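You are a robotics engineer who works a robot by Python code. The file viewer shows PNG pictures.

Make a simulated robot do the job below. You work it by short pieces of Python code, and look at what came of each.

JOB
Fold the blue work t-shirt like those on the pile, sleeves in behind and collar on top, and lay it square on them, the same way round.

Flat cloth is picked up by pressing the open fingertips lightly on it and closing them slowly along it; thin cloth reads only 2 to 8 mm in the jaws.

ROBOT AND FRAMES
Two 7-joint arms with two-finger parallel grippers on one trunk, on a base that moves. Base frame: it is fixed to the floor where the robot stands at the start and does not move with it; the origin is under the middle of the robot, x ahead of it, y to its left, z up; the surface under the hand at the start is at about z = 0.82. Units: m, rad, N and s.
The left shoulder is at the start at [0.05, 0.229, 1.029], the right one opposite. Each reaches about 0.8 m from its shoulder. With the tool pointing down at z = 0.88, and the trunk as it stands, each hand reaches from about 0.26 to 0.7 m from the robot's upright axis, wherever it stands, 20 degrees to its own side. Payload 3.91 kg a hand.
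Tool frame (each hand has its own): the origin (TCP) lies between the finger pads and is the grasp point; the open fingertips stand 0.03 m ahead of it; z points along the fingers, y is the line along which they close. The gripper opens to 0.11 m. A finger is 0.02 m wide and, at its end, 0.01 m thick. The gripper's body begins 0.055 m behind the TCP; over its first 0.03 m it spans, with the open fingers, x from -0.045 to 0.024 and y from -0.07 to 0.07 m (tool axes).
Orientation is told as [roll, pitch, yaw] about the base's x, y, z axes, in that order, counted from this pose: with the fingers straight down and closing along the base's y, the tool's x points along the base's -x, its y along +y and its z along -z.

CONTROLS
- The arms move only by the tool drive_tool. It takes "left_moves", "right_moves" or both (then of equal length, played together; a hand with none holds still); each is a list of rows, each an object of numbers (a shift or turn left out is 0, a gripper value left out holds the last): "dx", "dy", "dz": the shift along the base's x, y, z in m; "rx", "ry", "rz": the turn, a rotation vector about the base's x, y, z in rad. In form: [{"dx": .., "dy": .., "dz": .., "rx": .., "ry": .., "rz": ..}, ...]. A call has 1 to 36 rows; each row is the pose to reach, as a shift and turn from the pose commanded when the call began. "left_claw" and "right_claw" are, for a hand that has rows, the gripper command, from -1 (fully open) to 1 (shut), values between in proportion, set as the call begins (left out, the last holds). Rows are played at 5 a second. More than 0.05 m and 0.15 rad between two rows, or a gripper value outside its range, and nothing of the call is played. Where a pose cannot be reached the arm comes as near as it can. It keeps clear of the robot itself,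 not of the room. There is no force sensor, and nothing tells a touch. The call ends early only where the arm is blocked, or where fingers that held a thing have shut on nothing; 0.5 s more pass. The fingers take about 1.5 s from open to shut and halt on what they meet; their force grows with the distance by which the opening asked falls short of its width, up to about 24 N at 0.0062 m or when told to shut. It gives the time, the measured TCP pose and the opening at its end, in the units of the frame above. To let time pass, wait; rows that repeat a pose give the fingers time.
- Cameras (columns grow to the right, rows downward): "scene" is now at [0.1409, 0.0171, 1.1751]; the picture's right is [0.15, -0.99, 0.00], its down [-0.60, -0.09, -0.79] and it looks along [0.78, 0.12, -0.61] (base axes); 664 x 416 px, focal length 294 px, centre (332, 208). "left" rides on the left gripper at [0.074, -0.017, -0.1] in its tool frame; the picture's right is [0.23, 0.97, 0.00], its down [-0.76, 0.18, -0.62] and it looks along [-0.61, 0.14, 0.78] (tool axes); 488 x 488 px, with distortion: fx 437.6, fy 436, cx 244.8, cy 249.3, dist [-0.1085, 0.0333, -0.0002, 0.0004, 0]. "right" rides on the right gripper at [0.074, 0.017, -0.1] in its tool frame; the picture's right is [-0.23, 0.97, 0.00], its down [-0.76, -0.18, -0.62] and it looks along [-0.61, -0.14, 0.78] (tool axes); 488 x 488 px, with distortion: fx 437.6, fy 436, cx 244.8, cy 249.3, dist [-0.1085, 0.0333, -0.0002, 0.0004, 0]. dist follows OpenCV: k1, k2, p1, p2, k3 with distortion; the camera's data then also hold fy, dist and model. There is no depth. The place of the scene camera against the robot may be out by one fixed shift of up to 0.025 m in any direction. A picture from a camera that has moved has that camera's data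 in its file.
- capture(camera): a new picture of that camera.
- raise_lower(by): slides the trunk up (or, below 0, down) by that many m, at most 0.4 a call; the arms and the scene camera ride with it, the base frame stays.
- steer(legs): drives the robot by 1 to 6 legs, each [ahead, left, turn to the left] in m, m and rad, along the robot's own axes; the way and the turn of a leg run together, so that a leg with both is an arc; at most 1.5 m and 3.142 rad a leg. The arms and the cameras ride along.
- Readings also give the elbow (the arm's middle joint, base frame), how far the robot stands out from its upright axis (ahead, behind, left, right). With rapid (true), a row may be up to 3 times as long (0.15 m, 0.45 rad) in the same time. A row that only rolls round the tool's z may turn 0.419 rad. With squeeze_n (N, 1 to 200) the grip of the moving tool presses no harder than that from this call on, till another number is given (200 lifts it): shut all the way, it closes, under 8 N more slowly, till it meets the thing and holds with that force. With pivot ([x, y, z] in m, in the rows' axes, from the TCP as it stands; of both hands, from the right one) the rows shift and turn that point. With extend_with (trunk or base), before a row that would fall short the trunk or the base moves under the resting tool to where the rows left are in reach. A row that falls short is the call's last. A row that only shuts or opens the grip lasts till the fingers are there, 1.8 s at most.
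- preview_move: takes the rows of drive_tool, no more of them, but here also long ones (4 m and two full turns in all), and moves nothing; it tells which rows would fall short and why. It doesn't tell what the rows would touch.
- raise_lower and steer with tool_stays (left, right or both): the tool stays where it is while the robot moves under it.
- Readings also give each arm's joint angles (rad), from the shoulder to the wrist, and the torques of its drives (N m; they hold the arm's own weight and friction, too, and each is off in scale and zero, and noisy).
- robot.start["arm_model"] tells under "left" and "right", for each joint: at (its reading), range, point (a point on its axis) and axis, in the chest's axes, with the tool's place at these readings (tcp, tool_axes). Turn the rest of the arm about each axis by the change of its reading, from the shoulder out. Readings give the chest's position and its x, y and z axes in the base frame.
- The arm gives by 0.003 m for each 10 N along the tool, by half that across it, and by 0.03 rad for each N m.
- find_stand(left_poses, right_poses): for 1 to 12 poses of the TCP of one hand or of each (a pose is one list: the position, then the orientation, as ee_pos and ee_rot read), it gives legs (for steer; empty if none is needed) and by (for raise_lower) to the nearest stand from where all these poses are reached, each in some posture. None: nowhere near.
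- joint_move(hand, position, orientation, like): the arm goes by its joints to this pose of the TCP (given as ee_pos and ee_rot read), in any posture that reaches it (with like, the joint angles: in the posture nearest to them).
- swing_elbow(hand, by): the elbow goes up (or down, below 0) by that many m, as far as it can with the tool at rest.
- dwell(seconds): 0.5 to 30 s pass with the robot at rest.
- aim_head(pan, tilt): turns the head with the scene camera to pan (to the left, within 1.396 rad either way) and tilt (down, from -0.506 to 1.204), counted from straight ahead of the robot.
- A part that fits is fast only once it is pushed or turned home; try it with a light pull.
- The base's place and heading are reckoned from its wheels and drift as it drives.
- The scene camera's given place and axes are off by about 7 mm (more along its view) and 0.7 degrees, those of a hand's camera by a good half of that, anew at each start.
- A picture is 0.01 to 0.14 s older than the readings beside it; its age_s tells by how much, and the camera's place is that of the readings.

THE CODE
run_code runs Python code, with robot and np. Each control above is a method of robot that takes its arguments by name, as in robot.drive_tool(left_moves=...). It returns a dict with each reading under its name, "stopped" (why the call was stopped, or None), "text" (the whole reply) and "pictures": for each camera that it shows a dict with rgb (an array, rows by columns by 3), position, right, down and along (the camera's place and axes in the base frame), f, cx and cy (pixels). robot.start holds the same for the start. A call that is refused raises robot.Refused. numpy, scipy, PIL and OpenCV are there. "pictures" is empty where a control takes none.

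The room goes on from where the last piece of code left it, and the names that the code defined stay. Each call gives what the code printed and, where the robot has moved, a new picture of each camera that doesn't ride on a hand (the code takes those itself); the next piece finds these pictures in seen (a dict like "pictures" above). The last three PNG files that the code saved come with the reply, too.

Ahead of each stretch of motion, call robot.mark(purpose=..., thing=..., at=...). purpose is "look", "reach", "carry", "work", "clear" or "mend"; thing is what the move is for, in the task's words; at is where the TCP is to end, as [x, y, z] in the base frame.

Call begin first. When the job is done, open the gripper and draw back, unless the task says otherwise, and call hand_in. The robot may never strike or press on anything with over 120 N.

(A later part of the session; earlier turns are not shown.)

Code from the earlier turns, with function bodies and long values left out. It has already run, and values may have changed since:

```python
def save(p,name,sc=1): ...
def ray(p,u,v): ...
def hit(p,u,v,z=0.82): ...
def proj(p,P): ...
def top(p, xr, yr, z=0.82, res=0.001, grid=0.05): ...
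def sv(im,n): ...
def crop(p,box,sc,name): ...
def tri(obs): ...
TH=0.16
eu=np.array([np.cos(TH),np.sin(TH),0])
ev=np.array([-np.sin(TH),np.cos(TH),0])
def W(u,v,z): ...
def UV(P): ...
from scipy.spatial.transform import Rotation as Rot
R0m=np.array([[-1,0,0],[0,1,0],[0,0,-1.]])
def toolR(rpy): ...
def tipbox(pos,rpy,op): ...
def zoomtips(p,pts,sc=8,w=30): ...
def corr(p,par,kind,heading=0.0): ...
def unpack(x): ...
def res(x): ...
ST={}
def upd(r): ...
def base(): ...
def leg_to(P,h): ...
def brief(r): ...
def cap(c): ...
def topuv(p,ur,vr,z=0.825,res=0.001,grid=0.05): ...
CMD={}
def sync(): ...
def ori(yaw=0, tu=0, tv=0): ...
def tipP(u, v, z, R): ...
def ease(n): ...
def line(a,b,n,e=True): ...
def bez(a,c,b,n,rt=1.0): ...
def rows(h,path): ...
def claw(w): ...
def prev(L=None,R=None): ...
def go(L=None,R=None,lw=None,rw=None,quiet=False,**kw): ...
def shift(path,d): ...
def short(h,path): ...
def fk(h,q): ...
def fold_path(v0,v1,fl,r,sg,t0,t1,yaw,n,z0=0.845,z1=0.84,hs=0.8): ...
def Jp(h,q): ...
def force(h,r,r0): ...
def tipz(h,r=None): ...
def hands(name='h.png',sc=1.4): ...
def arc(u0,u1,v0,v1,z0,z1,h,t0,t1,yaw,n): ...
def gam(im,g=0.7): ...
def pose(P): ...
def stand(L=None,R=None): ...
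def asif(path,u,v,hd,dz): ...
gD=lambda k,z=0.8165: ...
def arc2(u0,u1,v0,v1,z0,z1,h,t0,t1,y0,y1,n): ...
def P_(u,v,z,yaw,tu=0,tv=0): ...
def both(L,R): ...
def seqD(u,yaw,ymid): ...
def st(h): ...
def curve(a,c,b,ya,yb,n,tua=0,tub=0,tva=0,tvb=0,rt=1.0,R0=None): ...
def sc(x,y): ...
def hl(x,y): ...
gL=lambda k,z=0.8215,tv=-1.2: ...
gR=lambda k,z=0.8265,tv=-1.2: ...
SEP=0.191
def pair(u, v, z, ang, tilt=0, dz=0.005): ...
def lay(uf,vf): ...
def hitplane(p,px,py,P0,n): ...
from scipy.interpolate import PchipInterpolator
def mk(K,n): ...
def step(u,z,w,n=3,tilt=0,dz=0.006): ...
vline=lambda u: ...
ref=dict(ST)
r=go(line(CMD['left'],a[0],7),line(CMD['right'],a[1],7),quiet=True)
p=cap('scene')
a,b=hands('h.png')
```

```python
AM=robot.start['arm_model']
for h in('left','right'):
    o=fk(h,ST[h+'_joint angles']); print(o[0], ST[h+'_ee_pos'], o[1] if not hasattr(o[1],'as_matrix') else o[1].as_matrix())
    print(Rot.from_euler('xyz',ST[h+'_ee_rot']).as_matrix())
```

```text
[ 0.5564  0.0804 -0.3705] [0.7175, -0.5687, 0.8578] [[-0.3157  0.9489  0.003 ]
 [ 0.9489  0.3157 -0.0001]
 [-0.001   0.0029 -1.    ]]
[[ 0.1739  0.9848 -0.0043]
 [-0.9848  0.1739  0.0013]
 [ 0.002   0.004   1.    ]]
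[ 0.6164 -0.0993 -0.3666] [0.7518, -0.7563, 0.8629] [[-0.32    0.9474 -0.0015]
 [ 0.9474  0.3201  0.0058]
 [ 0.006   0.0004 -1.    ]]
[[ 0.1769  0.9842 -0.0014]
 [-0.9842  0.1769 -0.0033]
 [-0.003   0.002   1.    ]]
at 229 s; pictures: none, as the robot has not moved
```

```python
from scipy.optimize import least_squares
RNG=np.array(AM['left']['range'])
def chest(bu,bv,hd,cz):
    B=W(bu,bv,0); Rc=Rot.from_euler('z',TH+np.radians(hd)); return np.array([B[0],B[1],cz])+Rc.apply([-0.003,-0.004,0]),Rc
def tgt(P,ch):
    c,Rc=ch; return Rc.inv().apply(P[0]-c), Rc.inv().as_matrix()@P[1].as_matrix()@R0m
def ik(h,P,ch,q0,w=0.01,wc=0.0):
    p,Rt=tgt(P,ch); mid=RNG.mean(1); hw=(RNG[:,1]-RNG[:,0])/2
    def f(q):
        a,Rm,_=fk(h,q)
        return np.r_[(a-p)*10,Rot.from_matrix(Rm@Rt.T).as_rotvec()*2,w*(q-q0),wc*((q-mid)/hw)**4]
    s=least_squares(f,np.clip(q0,RNG[:,0]+1e-3,RNG[:,1]-1e-3),bounds=(RNG[:,0],RNG[:,1]),max_nfev=60)
    return s.x,np.linalg.norm(s.fun[:6])
ch0=chest(-0.3824,-0.5091,-17.6,1.228)
for h in('left','right'): print(ik(h,CMD[h],ch0,np.array(ST[h+'_joint angles'])))
def flip(P): return (P[0],P[1]*Rot.from_euler('z',np.pi))
rs=np.random.RandomState(0)
ch=chest(-0.52,-0.53,-17.6,1.228)
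for T in (75,):
  PP=pair(0.005,-0.70,0.83,91,T)
  for i,h in enumerate(('left','right')):
    for fl in (0,1):
        P=flip(PP[i]) if fl else PP[i]
        out=[]
        for k in range(10):
            q,e=ik(h,P,ch,rs.uniform(RNG[:,0],RNG[:,1]),w=0.0,wc=0.02)
            if e<0.01: out.append(q.round(2))
        print(T,h,fl); 
        for q in out: print('   ',q, fk(h,q)[2][3].round(2))
```

```text
(array([ 0.9387,  0.1064, -0.9224,  0.9561, -2.3923,  1.5892,  2.5218]), np.float64(3.327905442620633e-06))
(array([ 1.279 , -0.0914, -1.6619,  0.2482, -1.5827,  1.2738, -1.5406]), np.float64(0.00012780382503944297))
75 left 0
    [ 0.14  0.05 -0.78  1.45 -1.17 -1.1  -0.08] [ 0.11  0.23 -0.31]
    [ 0.02 -0.09 -0.58  1.45  1.8   0.92  3.  ] [ 0.07  0.19 -0.31]
    [ 0.26  0.14 -0.97  1.45 -1.03 -1.24  0.  ] [ 0.14  0.26 -0.3 ]
    [ 0.16  0.06 -0.81  1.45 -1.15 -1.12 -0.06] [ 0.11  0.23 -0.3 ]
    [ 0.26  0.14 -0.97  1.45 -1.03 -1.24  0.  ] [ 0.14  0.26 -0.3 ]
    [ 0.26  0.15 -0.98  1.45 -1.03 -1.24  0.  ] [ 0.14  0.26 -0.3 ]
    [ 1.3  -0.06 -2.52  1.45 -2.84  1.67 -2.11] [ 0.34  0.2  -0.1 ]
75 left 1
    [ 0.93  0.23 -1.93  1.45 -0.28 -1.67 -2.59] [ 0.29  0.28 -0.19]
    [ 0.16  0.06 -0.81  1.45  1.99  1.12 -0.06] [ 0.11  0.23 -0.3 ]
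    [ 0.16  0.06 -0.81  1.45  1.99  1.12 -0.06] [ 0.11  0.23 -0.3 ]
    [ 0.16  0.06 -0.81  1.45  1.99  1.12 -0.06] [ 0.11  0.23 -0.3 ]
    [ 0.03 -0.08 -0.59  1.45 -1.33 -0.93  3.  ] [ 0.08  0.19 -0.31]
    [ 0.16  0.06 -0.81  1.45  1.99  1.12 -0.06] [ 0.11  0.23 -0.3 ]
75 right 0
    [ 1.03  0.53 -1.95  1.47 -0.72 -0.87 -2.51] [ 0.28 -0.37 -0.15]
    [ 0.11  0.12 -0.37  1.47  0.02 -0.23  1.71] [ 0.1  -0.26 -0.3 ]
    [ 0.53  0.53 -1.19  1.47  2.32  0.55  0.14] [ 0.2  -0.37 -0.24]
    [ 0.06 -0.09 -0.13  1.47 -2.55  0.3  -2.27] [ 0.09 -0.2  -0.31]
    [ 0.11  0.12 -0.37  1.47  0.02 -0.23  1.71] [ 0.1  -0.26 -0.3 ]
75 right 1
    [ 0.05 -0.13 -0.08  1.47 -2.48  0.33  0.74] [ 0.09 -0.19 -0.31]
    [ 0.43  0.49 -1.03  1.47 -0.81 -0.47 -0.01] [ 0.18 -0.36 -0.25]
    [ 0.76  0.57 -1.54  1.47 -0.8  -0.7   0.38] [ 0.24 -0.38 -0.2 ]
    [ 0.21  0.3  -0.63  1.47  2.58  0.29  2.54] [ 0.13 -0.31 -0.29]
    [ 0.98  0.55 -1.86  1.47  2.4   0.83 -2.57] [ 0.27 -0.37 -0.16]
at 229 s; pictures: none, as the robot has not moved
```

```python
a=pair(0.15,-0.70,0.95,91,0)
robot.mark(purpose='clear',thing='blue work t-shirt',at=[float(x) for x in a[0][0]])
L,R=mk(np.array([[0.172,0.8255,0],[0.171,0.88,0],[0.15,0.95,0]]),5)
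r=go(L,R,quiet=True)
p=cap('scene'); crop(p,(270,200,490,390),5,'c.png')
sv(topuv(p,(-0.12,0.36),(-0.92,-0.48),z=0.84,res=0.0005),'t.png')
a,b=hands('h.png')
```

```text
at 230 s; pictures: scene, c.png, t.png, h.png
```

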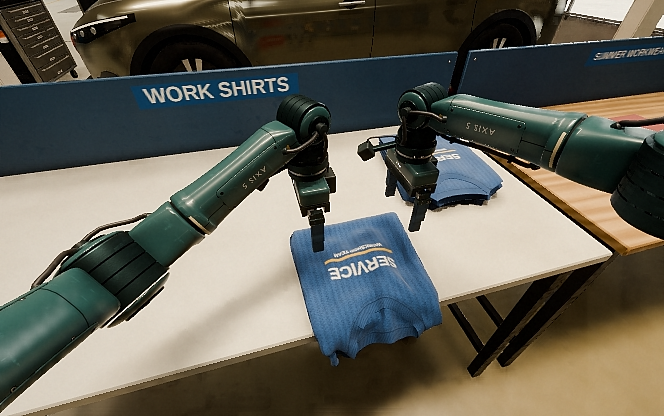

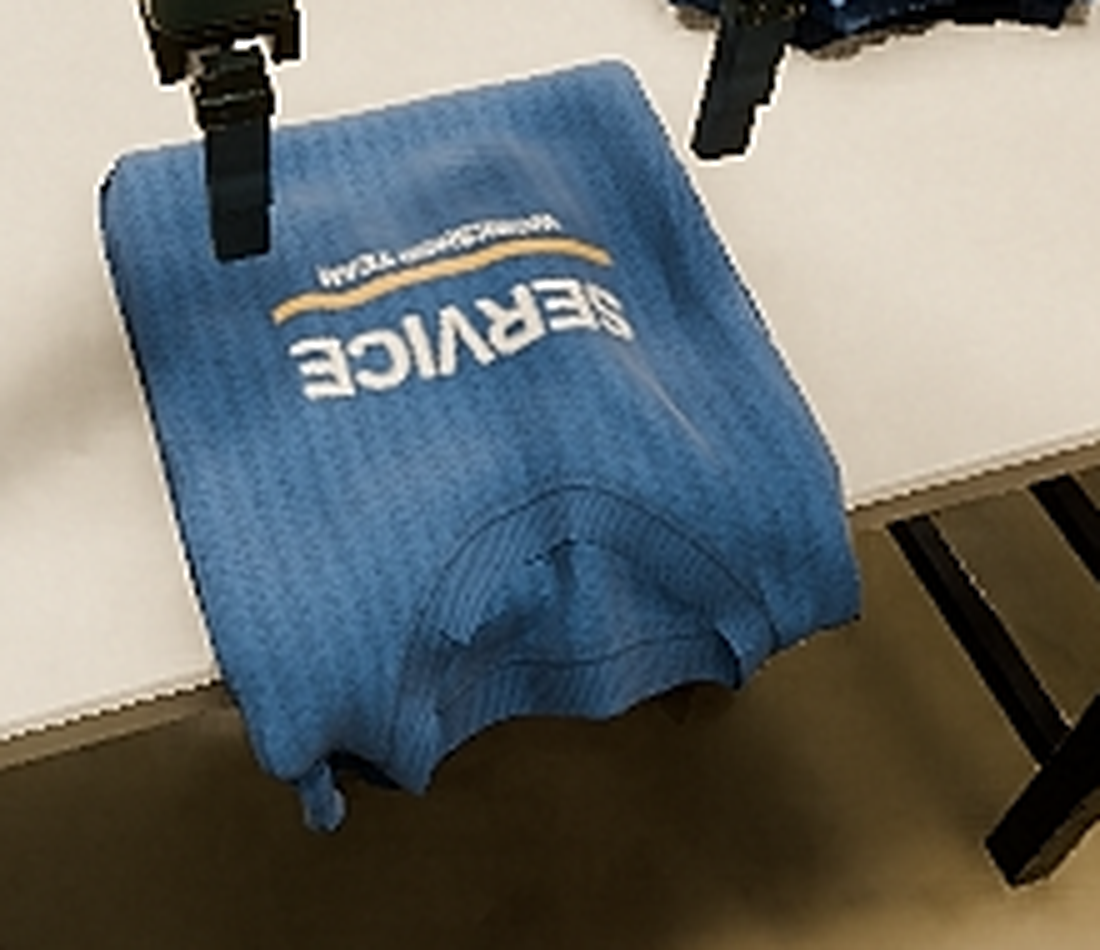

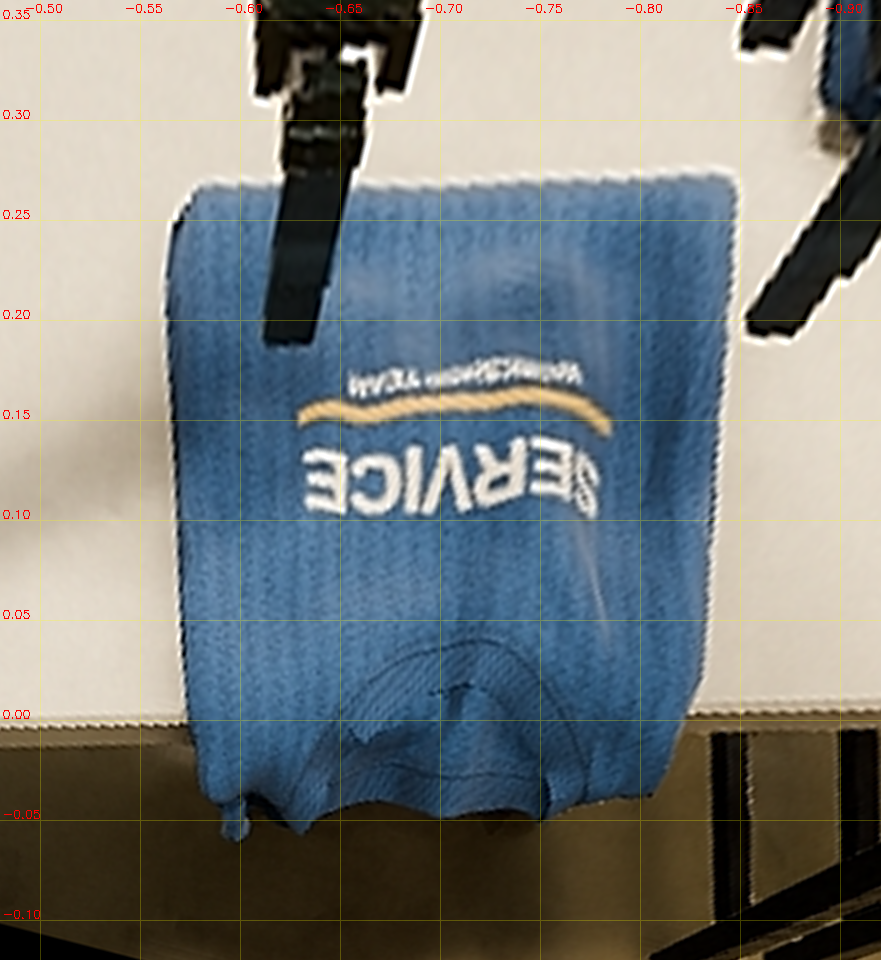

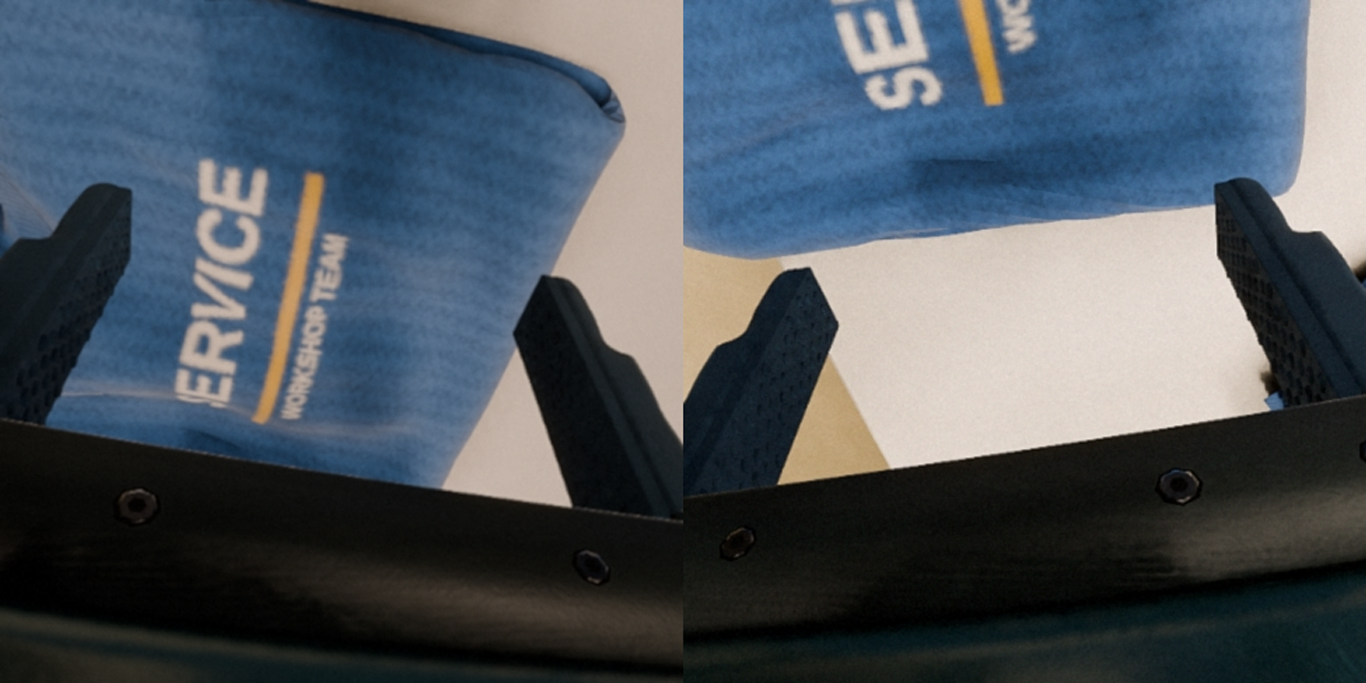

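```python
def pairF(u,v,z,ang,tilt=0,dz=0.005,sep=None):
    d=np.array([np.cos(np.radians(ang)),np.sin(np.radians(ang))])*(sep or SEP)/2
    R=Rot.from_euler('z',TH+np.radians(ang))*Rot.from_euler('x',-np.radians(tilt))*Rot.from_euler('z',np.pi)
    R2=R*Rot.from_euler('z',np.pi)
    return (tipP(u+d[0],v+d[1],z,R),R),(tipP(u-d[0],v-d[1],z+dz,R2),R2)
pl=lambda u:-1.040-0.0875*(u-0.285)
chA=chest(-0.54,-0.53,-17.6,1.228); chB=chest(-0.16,-0.865,-18,1.228)
seq=[(chA,pairF(-0.075,-0.70,0.83,91,85)),(chA,pairF(0.005,-0.70,0.83,91,85)),(chA,pairF(0.03,-0.70,0.95,91,75)),(chA,pairF(0.07,-0.70,1.2,88,60)),
     (chB,pairF(0.57,pl(0.57),1.19,85,55)),(chB,pairF(0.45,pl(0.45),1.04,85,60)),(chB,pairF(0.31,pl(0.31),0.895,85,70)),(chB,pairF(0.24,pl(0.24),0.91,85,70))]
Q0={'left':np.array([0.2,0.1,-0.85,1.45,-1.15,-1.12,-0.06]),'right':np.array([0.5,0.5,-1.1,1.47,-0.8,-0.5,0])}
QS={}
for i,h in enumerate(('left','right')):
    q=Q0[h]; QS[h]=[]
    for ch,PP in seq:
        q,e=ik(h,PP[i],ch,q,w=0.003,wc=0.02); QS[h].append(q); print(h,q.round(2),round(e,4),fk(h,q)[2][3].round(2))
```

```text
left [ 0.1   0.1  -1.    1.42 -1.39 -1.29  0.16] 0.0 [ 0.09  0.24 -0.31]
left [ 0.31  0.12 -1.02  1.27 -1.23 -1.22  0.21] 0.0 [ 0.15  0.25 -0.29]
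left [ 0.37  0.15 -0.83  1.71 -0.83 -1.31 -0.37] 0.0 [ 0.17  0.26 -0.28]
left [ 0.99 -0.01 -0.52  1.77 -0.25 -1.85 -0.96] 0.0003 [ 0.32  0.22 -0.16]
left [ 1.41  0.18 -0.92  1.13  0.34 -1.44 -0.71] 0.0003 [ 0.36  0.27 -0.04]
left [ 1.24  0.44 -1.41  1.73  0.23 -1.53 -0.1 ] 0.0001 [ 0.32  0.34 -0.09]
left [ 0.33  0.29 -1.13  1.84 -0.77 -1.46 -0.2 ] 0.0005 [ 0.16  0.3  -0.28]
left [-0.05  0.12 -0.95  1.99 -1.08 -1.33 -0.42] 0.0 [ 0.04  0.25 -0.31]
right [ 0.33  0.6  -1.14  1.55 -1.36 -0.64  0.52] 0.0 [ 0.15 -0.39 -0.25]
right [ 0.51  0.43 -1.15  1.27 -1.37 -0.55  0.6 ] 0.0 [ 0.2  -0.34 -0.25]
right [ 0.8   0.58 -1.23  1.65 -0.3  -0.68 -0.21] 0.0001 [ 0.25 -0.38 -0.18]
right [ 1.48  0.49 -1.17  1.61  0.75 -1.19 -0.74] 0.0002 [ 0.33 -0.36 -0.02]
right [ 1.62  0.13 -1.26  0.79  0.97 -0.95 -1.08] 0.0 [ 0.36 -0.25  0.02]
right [ 1.14  0.52 -1.21  1.64  0.39 -1.02 -0.6 ] 0.0 [ 0.31 -0.37 -0.11]
right [ 0.49  0.7  -1.15  1.93 -0.45 -0.88 -0.2 ] 0.0 [ 0.17 -0.42 -0.22]
right [ 0.26  0.81 -1.05  2.17 -0.54 -0.94 -0.25] 0.0001 [ 0.12 -0.44 -0.22]
at 230 s; pictures: none, as the robot has not moved
```

```python
def fkW(h,q,ch):
    a,Rm,pts=fk(h,q); c,Rc=ch
    return (c+Rc.apply(a), Rot.from_matrix(Rc.as_matrix()@Rm@np.linalg.inv(R0m))), [c+Rc.apply(x) for x in pts]
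def uvz(P): return np.r_[UV(P),P[2]]
def body(h,P,w=0.10):
    Rt=P[1].as_matrix()@R0m; s=-1 if h=='left' else 1
    pts=[[0,w/2+.01,.03],[0,-w/2-.01,.03],[0.024,.07,-.055],[0.024,-.07,-.055],[-.045,.07,-.055],[-.045,-.07,-.055],[0.095,s*0.017,-0.1]]
    return np.array([uvz(P[0]+Rt@np.array(x)) for x in pts])
PG=pairF(-0.085,-0.70,0.85,91,80)
qn={h:np.array(ST[h+'_joint angles']) for h in('left','right')}
qg={h:ik(h,PG[i],chA,QS[h][0],w=0.003,wc=0.02)[0] for i,h in enumerate(('left','right'))}
print(qn,qg)
for t in np.linspace(0,1,11):
    s=''
    B={}
    for h in('left','right'):
        P,pts=fkW(h,qn[h]+t*(qg[h]-qn[h]),chA); B[h]=body(h,P)
        s+=' %s tcp %s low %s dir %s'%(h[0],uvz(P[0]).round(2),B[h][B[h][:,2].argmin()].round(2),(Rot.from_euler('z',-TH)*P[1]).apply([0,0,-1]).round(1))
    print(round(t,1),s,'gap',np.linalg.norm(B['left'][:,None]-B['right'][None],axis=2).min().round(3))
```

```text
{'left': array([ 1.023,  0.159, -0.834,  1.285, -2.321,  1.923,  2.669]), 'right': array([ 1.508,  0.25 , -1.642,  0.948, -1.569,  1.461, -1.194])} {'left': array([ 0.061 ,  0.1061, -0.9693,  1.5863, -1.2896, -1.2872, -0.0119]), 'right': array([ 0.3202,  0.6631, -1.102 ,  1.7184, -1.0452, -0.6193,  0.2174])}
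0.0  l tcp [-0.01 -0.62  0.98] low [-0.07 -0.63  0.95] dir [ 0. -0. -1.] r tcp [-0.01 -0.82  0.99] low [-0.07 -0.82  0.96] dir [ 0.  0. -1.] gap 0.09
0.1  l tcp [-0.03 -0.69  0.95] low [-0.09 -0.68  0.91] dir [-0.  -0.3 -1. ] r tcp [-0.01 -0.77  0.94] low [-0.07 -0.76  0.91] dir [ 0.1  0.2 -1. ] gap 0.051
0.2  l tcp [-0.06 -0.74  0.93] low [-0.11 -0.73  0.89] dir [-0.1 -0.6 -0.8] r tcp [-0.01 -0.74  0.91] low [-0.07 -0.7   0.88] dir [ 0.2  0.4 -0.9] gap 0.05
0.3  l tcp [-0.08 -0.78  0.94] low [-0.13 -0.78  0.89] dir [-0.  -0.8 -0.6] r tcp [-0.02 -0.7   0.89] low [ 0.04 -0.72  0.87] dir [ 0.3  0.6 -0.8] gap 0.032
0.4  l tcp [-0.1  -0.81  0.95] low [-0.14 -0.82  0.9 ] dir [ 0.  -0.9 -0.3] r tcp [-0.02 -0.68  0.89] low [ 0.03 -0.7   0.86] dir [ 0.4  0.7 -0.6] gap 0.044
0.5  l tcp [-0.1  -0.82  0.97] low [-0.13 -0.76  0.9 ] dir [ 0.2 -1.  -0.1] r tcp [-0.03 -0.67  0.88] low [ 0.02 -0.7   0.85] dir [ 0.5  0.7 -0.5] gap 0.039
0.6  l tcp [-0.09 -0.8   0.97] low [-0.12 -0.76  0.9 ] dir [ 0.4 -0.9  0.1] r tcp [-0.04 -0.68  0.88] low [-0.07 -0.75  0.83] dir [ 0.7  0.7 -0.4] gap 0.064
0.7  l tcp [-0.08 -0.77  0.97] low [-0.11 -0.74  0.88] dir [ 0.6 -0.8  0.2] r tcp [-0.05 -0.7   0.88] low [-0.1  -0.75  0.82] dir [ 0.8  0.6 -0.2] gap 0.036
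0.8  l tcp [-0.07 -0.72  0.94] low [-0.11 -0.7   0.86] dir [ 0.8 -0.6  0.1] r tcp [-0.06 -0.72  0.88] low [-0.13 -0.74  0.81] dir [ 0.9  0.4 -0.2] gap 0.068
0.9  l tcp [-0.08 -0.67  0.9 ] low [-0.14 -0.65  0.83] dir [ 1.  -0.3  0. ] r tcp [-0.08 -0.76  0.87] low [-0.15 -0.74  0.8 ] dir [ 1.   0.2 -0.2] gap 0.053
1.0  l tcp [-0.12 -0.61  0.86] low [-0.1  -0.6   0.79] dir [ 1.   0.  -0.2] r tcp [-0.11 -0.8   0.86] low [-0.09 -0.8   0.8 ] dir [ 1.   0.  -0.2] gap 0.101
at 230 s; pictures: none, as the robot has not moved
```

```python
robot.mark(purpose='reach',thing='overhanging collar end of the blue work t-shirt',at=[float(x) for x in PG[0][0]])
r=robot.steer(legs=[leg_to(W(-0.54,-0.53,0),base()[2])]); upd(r); sync(); brief(r)
def flippath(n=24,spread=0.10,zb=0.05):
    x,y,t=base(); ch=(np.array(ST['chest position']),Rot.from_matrix(np.array(ST['chest axes']).T))
    out={}; qs={}
    for i,h in enumerate(('left','right')):
        q0=np.array(ST[h+'_joint angles']); q1=ik(h,PG[i],ch,qg[h],w=0.003,wc=0.02)[0]
        P0=fkW(h,q0,ch)[0]; P1=fkW(h,q1,ch)[0]; q=q0.copy(); out[h]=[]; qs[h]=[]
        for t in ease(n):
            p=P0[0]+(P1[0]-P0[0])*t+np.sin(np.pi*t)*((1 if h=='left' else -1)*spread*ev+np.array([0,0,zb]))
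            qi=q0+t*(q1-q0)
            def f(x):
                qq=qi.copy(); qq[:4]=x
                return np.r_[(fkW(h,qq,ch)[0][0]-p)*20,0.05*(x-qi[:4])]
            x=least_squares(f,q[:4]).x; q=qi.copy(); q[:4]=x
            P=fkW(h,q,ch)[0]
            e0=(1-t); 
            out[h].append((P[0]+e0*(CMD[h][0]-P0[0])+t*(PG[i][0]-P1[0]),P[1])); qs[h].append(q)
        out[h][-1]=PG[i]
    return out['left'],out['right'],qs
L,R,qs=flippath()
for k in range(0,24,2):
    Bl,Br=body('left',L[k]),body('right',R[k])
    print(k,uvz(L[k][0]).round(2),Bl[Bl[:,2].argmin()].round(2),uvz(R[k][0]).round(2),Br[Br[:,2].argmin()].round(2),np.linalg.norm(Bl[:,None]-Br[None],axis=2).min().round(3),qs['left'][k].round(1),qs['right'][k].round(1))
for X in (L,R): print(max(np.linalg.norm(X[k+1][0]-X[k][0]) for k in range(len(X)-1)),max((X[k+1][1]*X[k][1].inv()).magnitude() for k in range(len(X)-1)))
print(both(L,R))
```

```text
stopped None t 231.8 base [ 0.0087 -0.6149 -0.139 ] [-0.5386 -0.5359]
left uvz [-0.0085 -0.6248] 0.9806 rot [0.002, -0.002, -1.392] op 0.0999 tq [16.01, -0.47, 4.1, 2.17, 0.0, 0.15, 0.15]
right uvz [-0.0048 -0.8168] 0.9865 rot [0.003, 0.003, -1.391] op 0.0999 tq [17.43, -0.32, 4.76, 0.46, -0.08, 0.03, -0.03]
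0 [-0.01 -0.62  0.98] [-0.07 -0.61  0.95] [-0.01 -0.82  0.99] [-0.07 -0.82  0.95] 0.096 [ 1.   0.2 -0.8  1.4 -2.3  1.8  2.6] [ 1.5  0.3 -1.6  1.  -1.6  1.4 -1.2]
2 [-0.02 -0.6   0.98] [-0.07 -0.59  0.94] [-0.01 -0.84  0.99] [-0.07 -0.83  0.95] 0.134 [ 0.9  0.4 -0.8  1.7 -2.2  1.7  2.4] [ 1.5  0.5 -1.6  1.1 -1.5  1.3 -1.1]
4 [-0.03 -0.57  0.98] [-0.07 -0.56  0.93] [-0.02 -0.86  0.99] [-0.07 -0.83  0.95] 0.201 [ 0.8  0.6 -0.8  1.8 -2.2  1.4  2.2] [ 1.4  0.6 -1.5  1.3 -1.5  1.1 -1. ]
6 [-0.04 -0.55  0.98] [-0.07 -0.54  0.93] [-0.03 -0.88  0.99] [-0.07 -0.84  0.95] 0.26 [ 0.7  0.8 -0.8  2.  -2.1  1.1  2. ] [ 1.3  0.8 -1.5  1.4 -1.4  0.9 -0.9]
8 [-0.05 -0.53  0.98] [-0.07 -0.52  0.92] [-0.04 -0.9   0.99] [-0.07 -0.84  0.96] 0.274 [ 0.5  1.  -0.8  2.  -2.   0.8  1.7] [ 1.2  0.9 -1.4  1.5 -1.4  0.7 -0.7]
10 [-0.06 -0.52  0.97] [-0.07 -0.52  0.91] [-0.05 -0.91  0.98] [-0.   -0.94  0.96] 0.283 [ 0.4  1.1 -0.8  2.  -1.9  0.5  1.5] [ 1.   1.  -1.3  1.6 -1.3  0.5 -0.6]
12 [-0.07 -0.52  0.96] [-0.07 -0.53  0.9 ] [-0.06 -0.9   0.97] [-0.11 -0.99  0.93] 0.287 [ 0.2  1.  -0.7  2.  -1.8  0.2  1.2] [ 0.9  1.  -1.2  1.6 -1.3  0.3 -0.4]
14 [-0.08 -0.52  0.94] [-0.11 -0.47  0.87] [-0.08 -0.89  0.95] [-0.13 -0.96  0.9 ] 0.287 [-0.1  0.8 -0.6  2.  -1.7 -0.2  0.9] [ 0.7  1.  -1.1  1.7 -1.2  0.1 -0.3]
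16 [-0.09 -0.54  0.92] [-0.13 -0.51  0.84] [-0.09 -0.87  0.93] [-0.15 -0.91  0.86] 0.264 [-0.1  0.6 -0.7  1.9 -1.6 -0.5  0.7] [ 0.6  0.9 -1.1  1.7 -1.2 -0.1 -0.2]
18 [-0.1  -0.56  0.9 ] [-0.15 -0.54  0.82] [-0.1  -0.85  0.9 ] [-0.16 -0.86  0.83] 0.22 [-0.1  0.4 -0.8  1.9 -1.5 -0.8  0.4] [ 0.4  0.9 -1.1  1.7 -1.1 -0.3 -0. ]
20 [-0.11 -0.58  0.88] [-0.16 -0.56  0.81] [-0.1  -0.82  0.88] [-0.17 -0.81  0.81] 0.169 [-0.   0.3 -0.9  1.8 -1.4 -1.   0.2] [ 0.4  0.8 -1.1  1.7 -1.1 -0.4  0.1]
22 [-0.11 -0.6   0.86] [-0.09 -0.6   0.8 ] [-0.11 -0.8   0.87] [-0.09 -0.81  0.8 ] 0.12 [ 0.   0.2 -0.9  1.6 -1.3 -1.2  0.1] [ 0.3  0.7 -1.   1.7 -1.1 -0.5  0.2]
0.015910865486499205 0.22840925802370576
0.017138165806236387 0.15841975973869385
left hand would fall short: row 20 (row 20: the arm would meet the robot's body; short by 0.006 m and 0.035 rad; another posture of the arm reaches the last pose; with extend_with the robot looks for a place from which the rows are in reach)
at 232 s; pictures: scene
```

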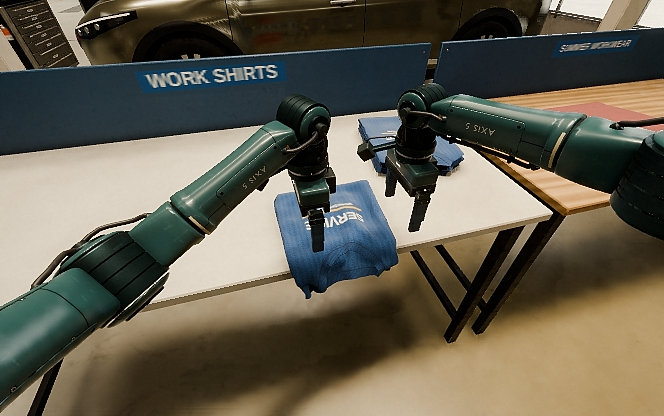

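```python
def mkF(K,n,vl=lambda u:-0.70,ang=91,sep=None,dz=0.005):
    sK=np.r_[0,np.cumsum(np.hypot(*np.diff(K[:,:2],axis=0).T))]; f=PchipInterpolator(sK/sK[-1],K)
    S=[pairF(u,vl(u),z,ang,tl_,dz,sep) for u,z,tl_ in f(ease(n))]
    return [x[0] for x in S],[x[1] for x in S]
tail=[pairF(0.005,-0.70,0.83,91,85),pairF(0.03,-0.70,0.95,91,75),pairF(0.07,-0.70,1.2,88,60)]
for ug,zg,T,sp,zb in [(-0.075,0.85,80,0.10,0.05),(-0.075,0.85,80,0.06,0.05),(-0.075,0.85,80,0.06,0.02),(-0.075,0.85,80,0.13,0.05),(-0.075,0.85,70,0.08,0.03),(-0.06,0.88,75,0.08,0.03)]:
    PG=pairF(ug,-0.70,zg,91,T)
    L,R,qs=flippath(30,sp,zb)
    g=min(np.linalg.norm(body('left',a)[:,None]-body('right',b)[None],axis=2).min() for a,b in zip(L,R))
    print(ug,zg,T,sp,zb,round(g,3),[round(max((X[k+1][1]*X[k][1].inv()).magnitude() for k in range(len(X)-1)),3) for X in (L,R)],both(L+[x[0] for x in tail],R+[x[1] for x in tail])[:400])
```

```text
-0.075 0.85 80 0.1 0.05 0.094 [0.177, 0.127] left hand would fall short: row 24 (row 24: the arm would meet the robot's body; short by 0.009 m and 0.07 rad; another posture of the arm reaches the last pose; with extend_with the robot looks for a place from which the rows are in reach)
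right hand would fall short: row 32, 33 (row 32: joint 3, 5 at its end (1 is at the shoulder); short by 0.011 m and 0.611 rad; another posture of the arm reach
-0.075 0.85 80 0.06 0.05 0.092 [0.127, 0.13] left hand would fall short: row 24 (row 24: the arm would meet the robot's body; short by 0.01 m and 0.087 rad; another posture of the arm reaches the last pose; with extend_with the robot looks for a place from which the rows are in reach)
right hand would fall short: row 32, 33 (row 32: joint 3, 5 at its end (1 is at the shoulder); short by 0.011 m and 0.611 rad; another posture of the arm reach
-0.075 0.85 80 0.06 0.02 0.092 [0.122, 0.129] left hand would fall short: row 26 (row 26: the arm would meet the robot's body; short by 0.007 m and 0.07 rad; another posture of the arm reaches the last pose; with extend_with the robot looks for a place from which the rows are in reach)
right hand would fall short: row 32, 33 (row 32: joint 3, 5 at its end (1 is at the shoulder); short by 0.011 m and 0.611 rad; another posture of the arm reach
-0.075 0.85 80 0.13 0.05 0.096 [0.308, 0.128] left hand would fall short: row 27 (row 27: the arm would meet the robot's body; short by 0.011 m and 0.07 rad; another posture of the arm reaches the last pose; with extend_with the robot looks for a place from which the rows are in reach)
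right hand would fall short: row 32, 33 (row 32: joint 3, 5 at its end (1 is at the shoulder); short by 0.011 m and 0.611 rad; another posture of the arm reach
-0.075 0.85 70 0.08 0.03 0.094 [0.14, 0.131] left hand would fall short: row 22, 23, 24, 25, 26, 27, 28, 29, 30, 31, 32, 33 (row 22: the arm would meet the robot's body; short by 0.005 m and 0.052 rad; another posture of the arm reaches the last pose; with extend_with the robot looks for a place from which the rows are in reach)
right hand would fall short: row 30, 31, 32, 33 (row 30: joint 3, 5 at its end (1 is at the shoulder); short by 0.
-0.06 0.88 75 0.08 0.03 0.094 [0.146, 0.13] left hand would fall short: row 25 (row 25: the arm would meet the robot's body; short by 0.004 m and 0.052 rad; another posture of the arm reaches the last pose; with extend_with the robot looks for a place from which the rows are in reach)
right hand would fall short: row 30, 31, 32, 33 (row 30: joint 3, 5 at its end (1 is at the shoulder); short by 0.001 m and 0.803 rad; another posture of the
at 232 s; pictures: scene
```

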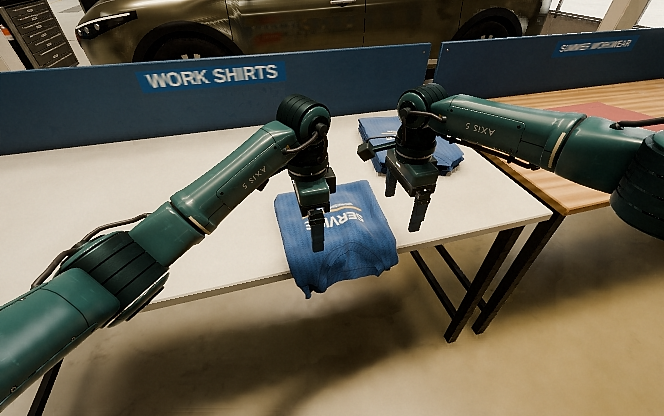

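```python
PG=pairF(-0.075,-0.70,0.86,91,80)
L,R,qs=flippath(30,0.08,0.03)
k=15
print(both(L[:k],R[:k]), qs['left'][k-1].round(2), qs['right'][k-1].round(2))
r=go(L[:k],R[:k],lw=0.08,rw=0.08)
print(ST['left_joint angles'],ST['right_joint angles'])
```

```text
every row is in reach [ 0.31  0.96 -0.74  1.97 -1.79  0.32  1.31] [ 0.96  0.94 -1.26  1.56 -1.28  0.43 -0.53]
stopped None t 235.3 base [ 0.0082 -0.615  -0.139 ] [-0.5391 -0.536 ]
left uvz [-0.0571 -0.5345] 0.9522 rot [1.208, -0.211, -2.533] op 0.08 tq [7.69, 5.47, 4.35, 2.9, 0.3, -0.6, 0.13]
right uvz [-0.0542 -0.8867] 0.9577 rot [-0.361, 0.998, -2.812] op 0.08 tq [12.8, 3.43, 5.92, 2.68, 0.07, -0.65, -0.04]
  left meas-cmd [ 0.0002  0.0005 -0.0007]
  right meas-cmd [-0.0003 -0.0004 -0.0006]
[0.124, 0.794, -0.466, 1.969, -1.806, 0.518, 1.182] [0.974, 0.942, -1.285, 1.562, -1.264, 0.422, -0.532]
at 235 s; pictures: scene
```

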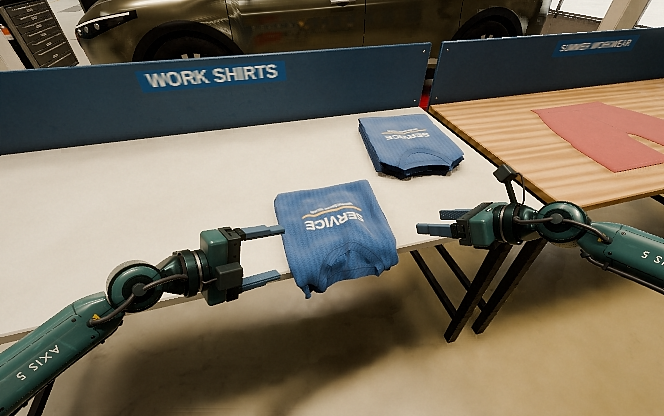

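```python
a,b=hands('h.png')
for ug,zg,T,sp,zb in [(-0.075,0.86,80,0.0,0.0),(-0.075,0.86,80,0.03,0.02),(-0.075,0.86,80,-0.02,0.02),(-0.075,0.84,88,0.02,0.02)]:
    PG=pairF(ug,-0.70,zg,91,T)
    L,R,qs=flippath(16,sp,zb)
    g=min(np.linalg.norm(body('left',a_)[:,None]-body('right',b_)[None],axis=2).min() for a_,b_ in zip(L,R))
    print(ug,zg,T,sp,zb,round(g,3),[round(max((X[k+1][1]*X[k][1].inv()).magnitude() for k in range(len(X)-1)),3) for X in (L,R)],both(L+[x[0] for x in tail],R+[x[1] for x in tail])[:500])
ch=(np.array(ST['chest position']),Rot.from_matrix(np.array(ST['chest axes']).T))
PG=pairF(-0.075,-0.70,0.86,91,80)
qn={h:np.array(ST[h+'_joint angles']) for h in('left','right')}
qg={h:ik(h,PG[i],ch,QS[h][0],w=0.003,wc=0.02)[0] for i,h in enumerate(('left','right'))}
for t in np.linspace(0,1,6):
    s=''
    for h in('left','right'):
        P,pts=fkW(h,qn[h]+t*(qg[h]-qn[h]),ch); B=body(h,P,0.08)
        s+=' %s tcp %s low %s maxu %.3f'%(h[0],uvz(P[0]).round(2),B[B[:,2].argmin()].round(2),B[:,0].max())
    print(round(t,1),s)
```

```text
-0.075 0.86 80 0.0 0.0 0.101 [0.114, 0.131] left hand would fall short: row 12 (row 12: the arm would meet the robot's body; short by 0.007 m and 0.087 rad; another posture of the arm reaches the last pose; with extend_with the robot looks for a place from which the rows are in reach)
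-0.075 0.86 80 0.03 0.02 0.101 [0.117, 0.132] left hand would fall short: row 12 (row 12: the arm would meet the robot's body; short by 0.014 m and 0.105 rad; another posture of the arm reaches the last pose; with extend_with the robot looks for a place from which the rows are in reach)
-0.075 0.86 80 -0.02 0.02 0.101 [0.116, 0.133] left hand would fall short: row 11 (row 11: the arm would meet the robot's body; short by 0.004 m and 0.052 rad; another posture of the arm reaches the last pose; with extend_with the robot looks for a place from which the rows are in reach)
-0.075 0.84 88 0.02 0.02 0.101 [0.114, 0.134] left hand would fall short: row 12 (row 12: the arm would meet the robot's body; short by 0.007 m and 0.052 rad; another posture of the arm reaches the last pose; with extend_with the robot looks for a place from which the rows are in reach)
0.0  l tcp [-0.06 -0.53  0.95] low [-0.06 -0.55  0.9 ] maxu -0.013 r tcp [-0.05 -0.89  0.96] low [-0.01 -0.92  0.93] maxu -0.010
0.2  l tcp [-0.05 -0.57  0.96] low [-0.07 -0.52  0.89] maxu -0.021 r tcp [-0.05 -0.85  0.94] low [-0.1  -0.93  0.9 ] maxu -0.011
0.4  l tcp [-0.04 -0.59  0.96] low [-0.07 -0.55  0.88] maxu -0.017 r tcp [-0.05 -0.82  0.93] low [-0.11 -0.88  0.87] maxu -0.019
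0.6  l tcp [-0.04 -0.6   0.94] low [-0.08 -0.57  0.86] maxu -0.017 r tcp [-0.06 -0.81  0.91] low [-0.13 -0.83  0.84] maxu -0.033
0.8  l tcp [-0.06 -0.6   0.9 ] low [-0.11 -0.58  0.83] maxu -0.033 r tcp [-0.08 -0.8   0.89] low [-0.15 -0.79  0.82] maxu -0.045
1.0  l tcp [-0.11 -0.61  0.87] low [-0.17 -0.58  0.81] maxu -0.068 r tcp [-0.1  -0.8   0.87] low [-0.17 -0.82  0.81] maxu -0.065
at 235 s; pictures: scene, h.png
```

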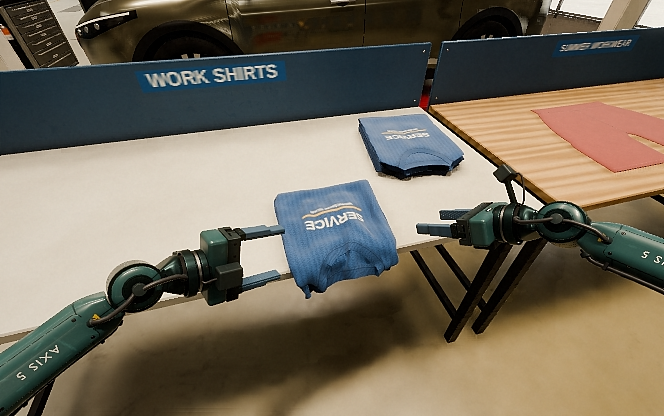

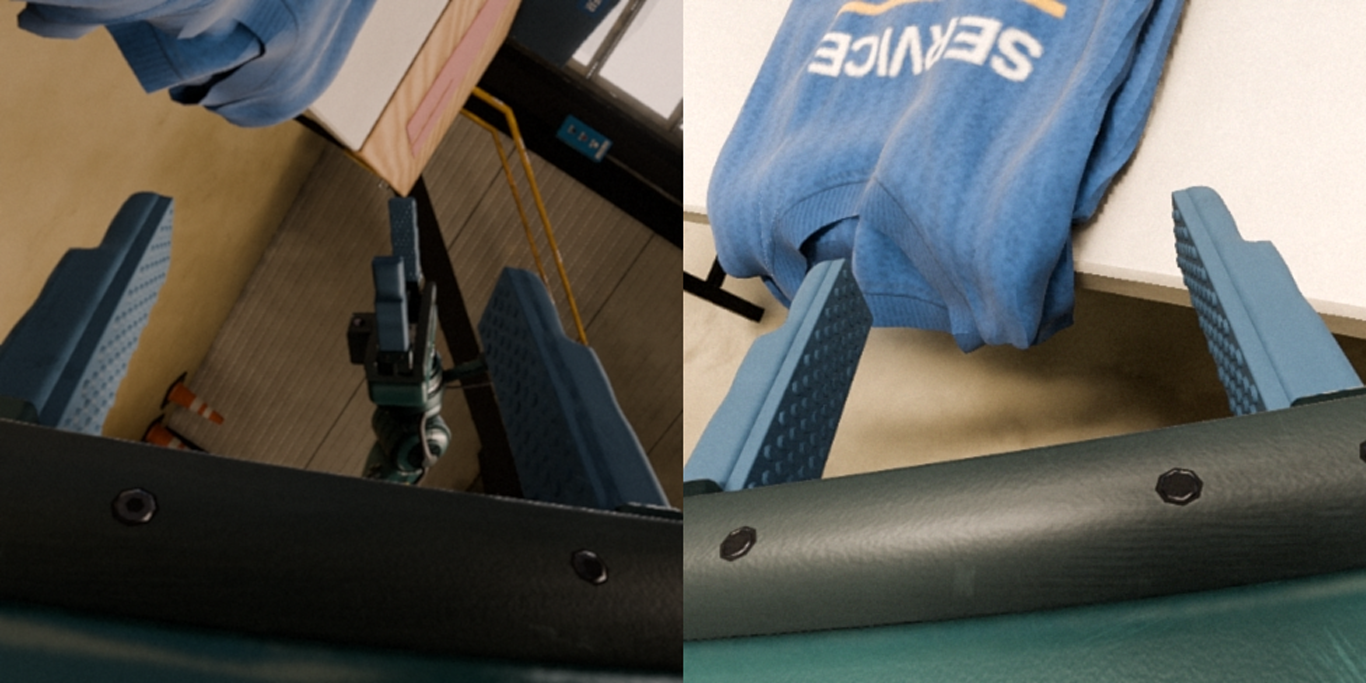

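```python
def jrows(h,q1,n,Pend):
    ch=(np.array(ST['chest position']),Rot.from_matrix(np.array(ST['chest axes']).T))
    q0=np.array(ST[h+'_joint angles']); P0=fkW(h,q0,ch)[0]; P1=fkW(h,q1,ch)[0]; out=[]
    for t in ease(n):
        P=fkW(h,q0+t*(q1-q0),ch)[0]; out.append((P[0]+(1-t)*(CMD[h][0]-P0[0])+t*(Pend[0]-P1[0]),P[1]))
    out[-1]=Pend; return out
for zg,T in [(0.86,80),(0.84,88)]:
  PG=pairF(-0.085,-0.70,zg,91,T)
  for seed in ([0.1,0.1,-1,1.5,-1.3,-1.3,0.1],[0.3,0.3,-1.3,1.5,-1.0,-1.45,0.2],[-0.1,0.0,-0.7,1.5,-1.5,-1.1,0.0]):
    q1=ik('left',PG[0],ch,np.array(seed,float),w=0.01)[0]; q2=ik('right',PG[1],ch,QS['right'][0],w=0.003,wc=0.02)[0]
    L=jrows('left',q1,16,PG[0]); R=jrows('right',q2,16,PG[1])
    print(zg,T,q1.round(2),both(L+[x[0] for x in tail],R+[x[1] for x in tail])[:300])
```

```text
0.86 80 [ 0.07  0.13 -1.    1.63 -1.26 -1.32 -0.04] left hand would fall short: row 11 (row 11: the arm would meet the robot's body; short by 0.007 m and 0.052 rad; another posture of the arm reaches the last pose; with extend_with the robot looks for a place from which the rows are in reach)
0.86 80 [ 0.31  0.23 -1.3   1.63 -1.03 -1.57  0.07] left hand would fall short: row 11 (row 11: the arm would meet the robot's body; short by 0.006 m and 0.052 rad; another posture of the arm reaches the last pose; with extend_with the robot looks for a place from which the rows are in reach)
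0.86 80 [-0.11 -0.03 -0.75  1.63 -1.47 -1.07 -0.09] left hand would fall short: row 10 (row 10: the arm would meet the robot's body; short by 0.006 m and 0.052 rad; another posture of the arm reaches the last pose; with extend_with the robot looks for a place from which the rows are in reach)
0.84 88 [ 0.1   0.12 -1.06  1.44 -1.43 -1.34  0.18] left hand would fall short: row 11 (row 11: the arm would meet the robot's body; short by 0.005 m and 0.035 rad; another posture of the arm reaches the last pose; with extend_with the robot looks for a place from which the rows are in reach)
0.84 88 [ 0.32  0.2  -1.35  1.44 -1.17 -1.57  0.24] left hand would fall short: row 12 (row 12: the arm would meet the robot's body; short by 0.016 m and 0.105 rad; another posture of the arm reaches the last pose; with extend_with the robot looks for a place from which the rows are in reach)
0.84 88 [-0.06 -0.   -0.81  1.44 -1.65 -1.14  0.17] left hand would fall short: row 11 (row 11: the arm would meet the robot's body; short by 0.006 m and 0.052 rad; another posture of the arm reaches the last pose; with extend_with the robot looks for a place from which the rows are in reach)
at 235 s; pictures: scene
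```

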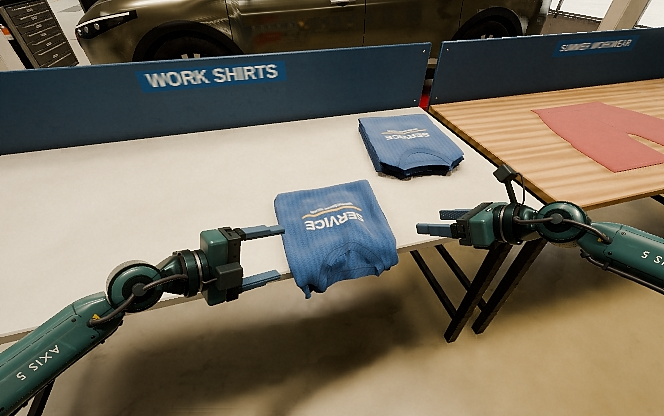

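```python
PG=pairF(-0.095,-0.70,0.835,91,85)
q1=ik('left',PG[0],ch,np.array([0.3,0.3,-1.3,1.5,-1.0,-1.45,0.2]),w=0.01)[0]; q2=ik('right',PG[1],ch,QS['right'][0],w=0.003,wc=0.02)[0]
L=jrows('left',q1,16,PG[0]); R=jrows('right',q2,16,PG[1])
for k in range(1,16,2):
    print(k,body('left',L[k],0.08)[:2].round(3).tolist(),body('right',R[k],0.08)[:2].round(3).tolist())
print(q1.round(2), robot.preview_move(right_moves=rows('right',R+[x[1] for x in tail]))['text'])
```

```text
1 [[-0.028, -0.59, 0.995], [-0.058, -0.579, 0.901]] [[-0.01, -0.903, 0.918], [-0.049, -0.815, 0.946]]
3 [[-0.022, -0.605, 1.0], [-0.048, -0.612, 0.903]] [[-0.013, -0.885, 0.897], [-0.043, -0.799, 0.939]]
5 [[-0.017, -0.614, 0.994], [-0.036, -0.636, 0.899]] [[-0.021, -0.864, 0.873], [-0.039, -0.785, 0.931]]
7 [[-0.017, -0.617, 0.975], [-0.03, -0.647, 0.881]] [[-0.033, -0.844, 0.849], [-0.04, -0.777, 0.923]]
9 [[-0.027, -0.616, 0.947], [-0.035, -0.645, 0.851]] [[-0.049, -0.825, 0.828], [-0.047, -0.776, 0.915]]
11 [[-0.047, -0.613, 0.918], [-0.053, -0.634, 0.82]] [[-0.067, -0.811, 0.811], [-0.06, -0.781, 0.906]]
13 [[-0.072, -0.609, 0.897], [-0.078, -0.618, 0.797]] [[-0.084, -0.801, 0.798], [-0.075, -0.788, 0.897]]
15 [[-0.092, -0.604, 0.885], [-0.101, -0.605, 0.785]] [[-0.098, -0.796, 0.79], [-0.089, -0.795, 0.89]]
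[ 0.3   0.2  -1.35  1.48 -1.14 -1.57  0.21] every row is in reach
at 235 s; pictures: scene
```

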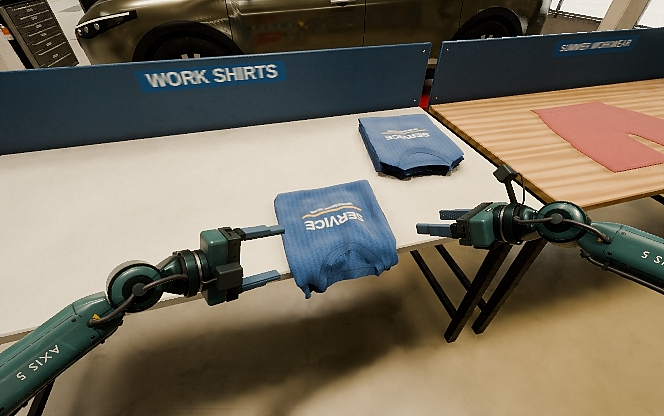

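```python
PM=pairF(-0.105,-0.70,0.895,91,80)[0]
q1=ik('left',PM,ch,np.array([0.3,0.3,-1.3,1.5,-1.0,-1.45,0.2]),w=0.01)[0]
Lj=jrows('left',q1,16,PM)
print(q1.round(2),[body('left',Lj[k],0.08)[1].round(3).tolist() for k in range(5,16,2)])
r=robot.joint_move(hand='left',position=[float(x) for x in PM[0]],orientation=[float(x) for x in PM[1].as_euler('xyz')],like=[float(x) for x in q1]); upd(r); brief(r)
CMD['left']=PM
print(ST['left_joint angles'], np.array(ST['left_ee_pos'])-PM[0], ST['left_elbow'])
R=[(p_-0.035*np.sin(np.pi*t)*eu,r_) for (p_,r_),t in zip(jrows('right',q2,16,PG[1]),ease(16))]
L=[PM]*8+line(PM,PG[0],8)
print(both(L+[x[0] for x in tail],R+[x[1] for x in tail]))
```

```text
[ 0.3   0.24 -1.3   1.77 -1.04 -1.64 -0.03] [[-0.043, -0.642, 0.948], [-0.035, -0.65, 0.945], [-0.038, -0.645, 0.924], [-0.058, -0.633, 0.892], [-0.088, -0.618, 0.863], [-0.115, -0.605, 0.846]]
stopped None t 239.1 base [ 0.0082 -0.615  -0.139 ] [-0.5391 -0.536 ]
left uvz [-0.1357 -0.6049] 0.9005 rot [1.401, 0.0, -1.391] op 0.08 tq [6.75, -2.41, 2.34, 4.1, -0.84, 0.25, 0.03]
right uvz [-0.0543 -0.8867] 0.9579 rot [-0.358, 0.998, -2.808] op 0.08 tq [12.5, 2.96, 6.21, 2.29, 0.17, -0.54, -0.06]
[0.271, 0.229, -1.269, 1.765, -1.077, -1.613, -0.047] [0.0005 0.0002 0.0003] [0.1831, -0.356, 0.936]
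every row is in reach
at 239 s; pictures: scene
```

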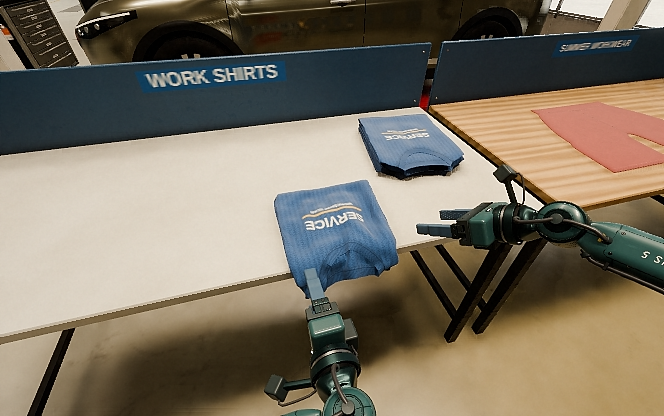

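```python
a0=cap('left')
r=go(L,R)
print(ST['left_joint angles'],ST['right_joint angles'])
a,b=hands('h.png'); save(a0,'a0.png',2)
```

```text
stopped None t 242.8 base [ 0.0082 -0.615  -0.139 ] [-0.5391 -0.536 ]
left uvz [-0.1266 -0.6056] 0.8385 rot [1.485, -0.003, -1.391] op 0.08 tq [6.79, -2.4, 2.31, 3.92, -0.9, -0.07, 0.06]
right uvz [-0.1238 -0.796 ] 0.842 rot [-1.487, 0.002, 1.749] op 0.08 tq [6.34, 1.33, 2.56, 5.87, -0.47, -0.33, -0.12]
  left meas-cmd [ 0.     -0.0005  0.0009]
  right meas-cmd [-0.0006 -0.0001 -0.0006]
[0.265, 0.188, -1.309, 1.471, -1.178, -1.543, 0.204] [0.065, 0.52, -0.805, 1.627, -1.525, -0.452, 0.445]
at 243 s; pictures: scene, h.png, a0.png
```

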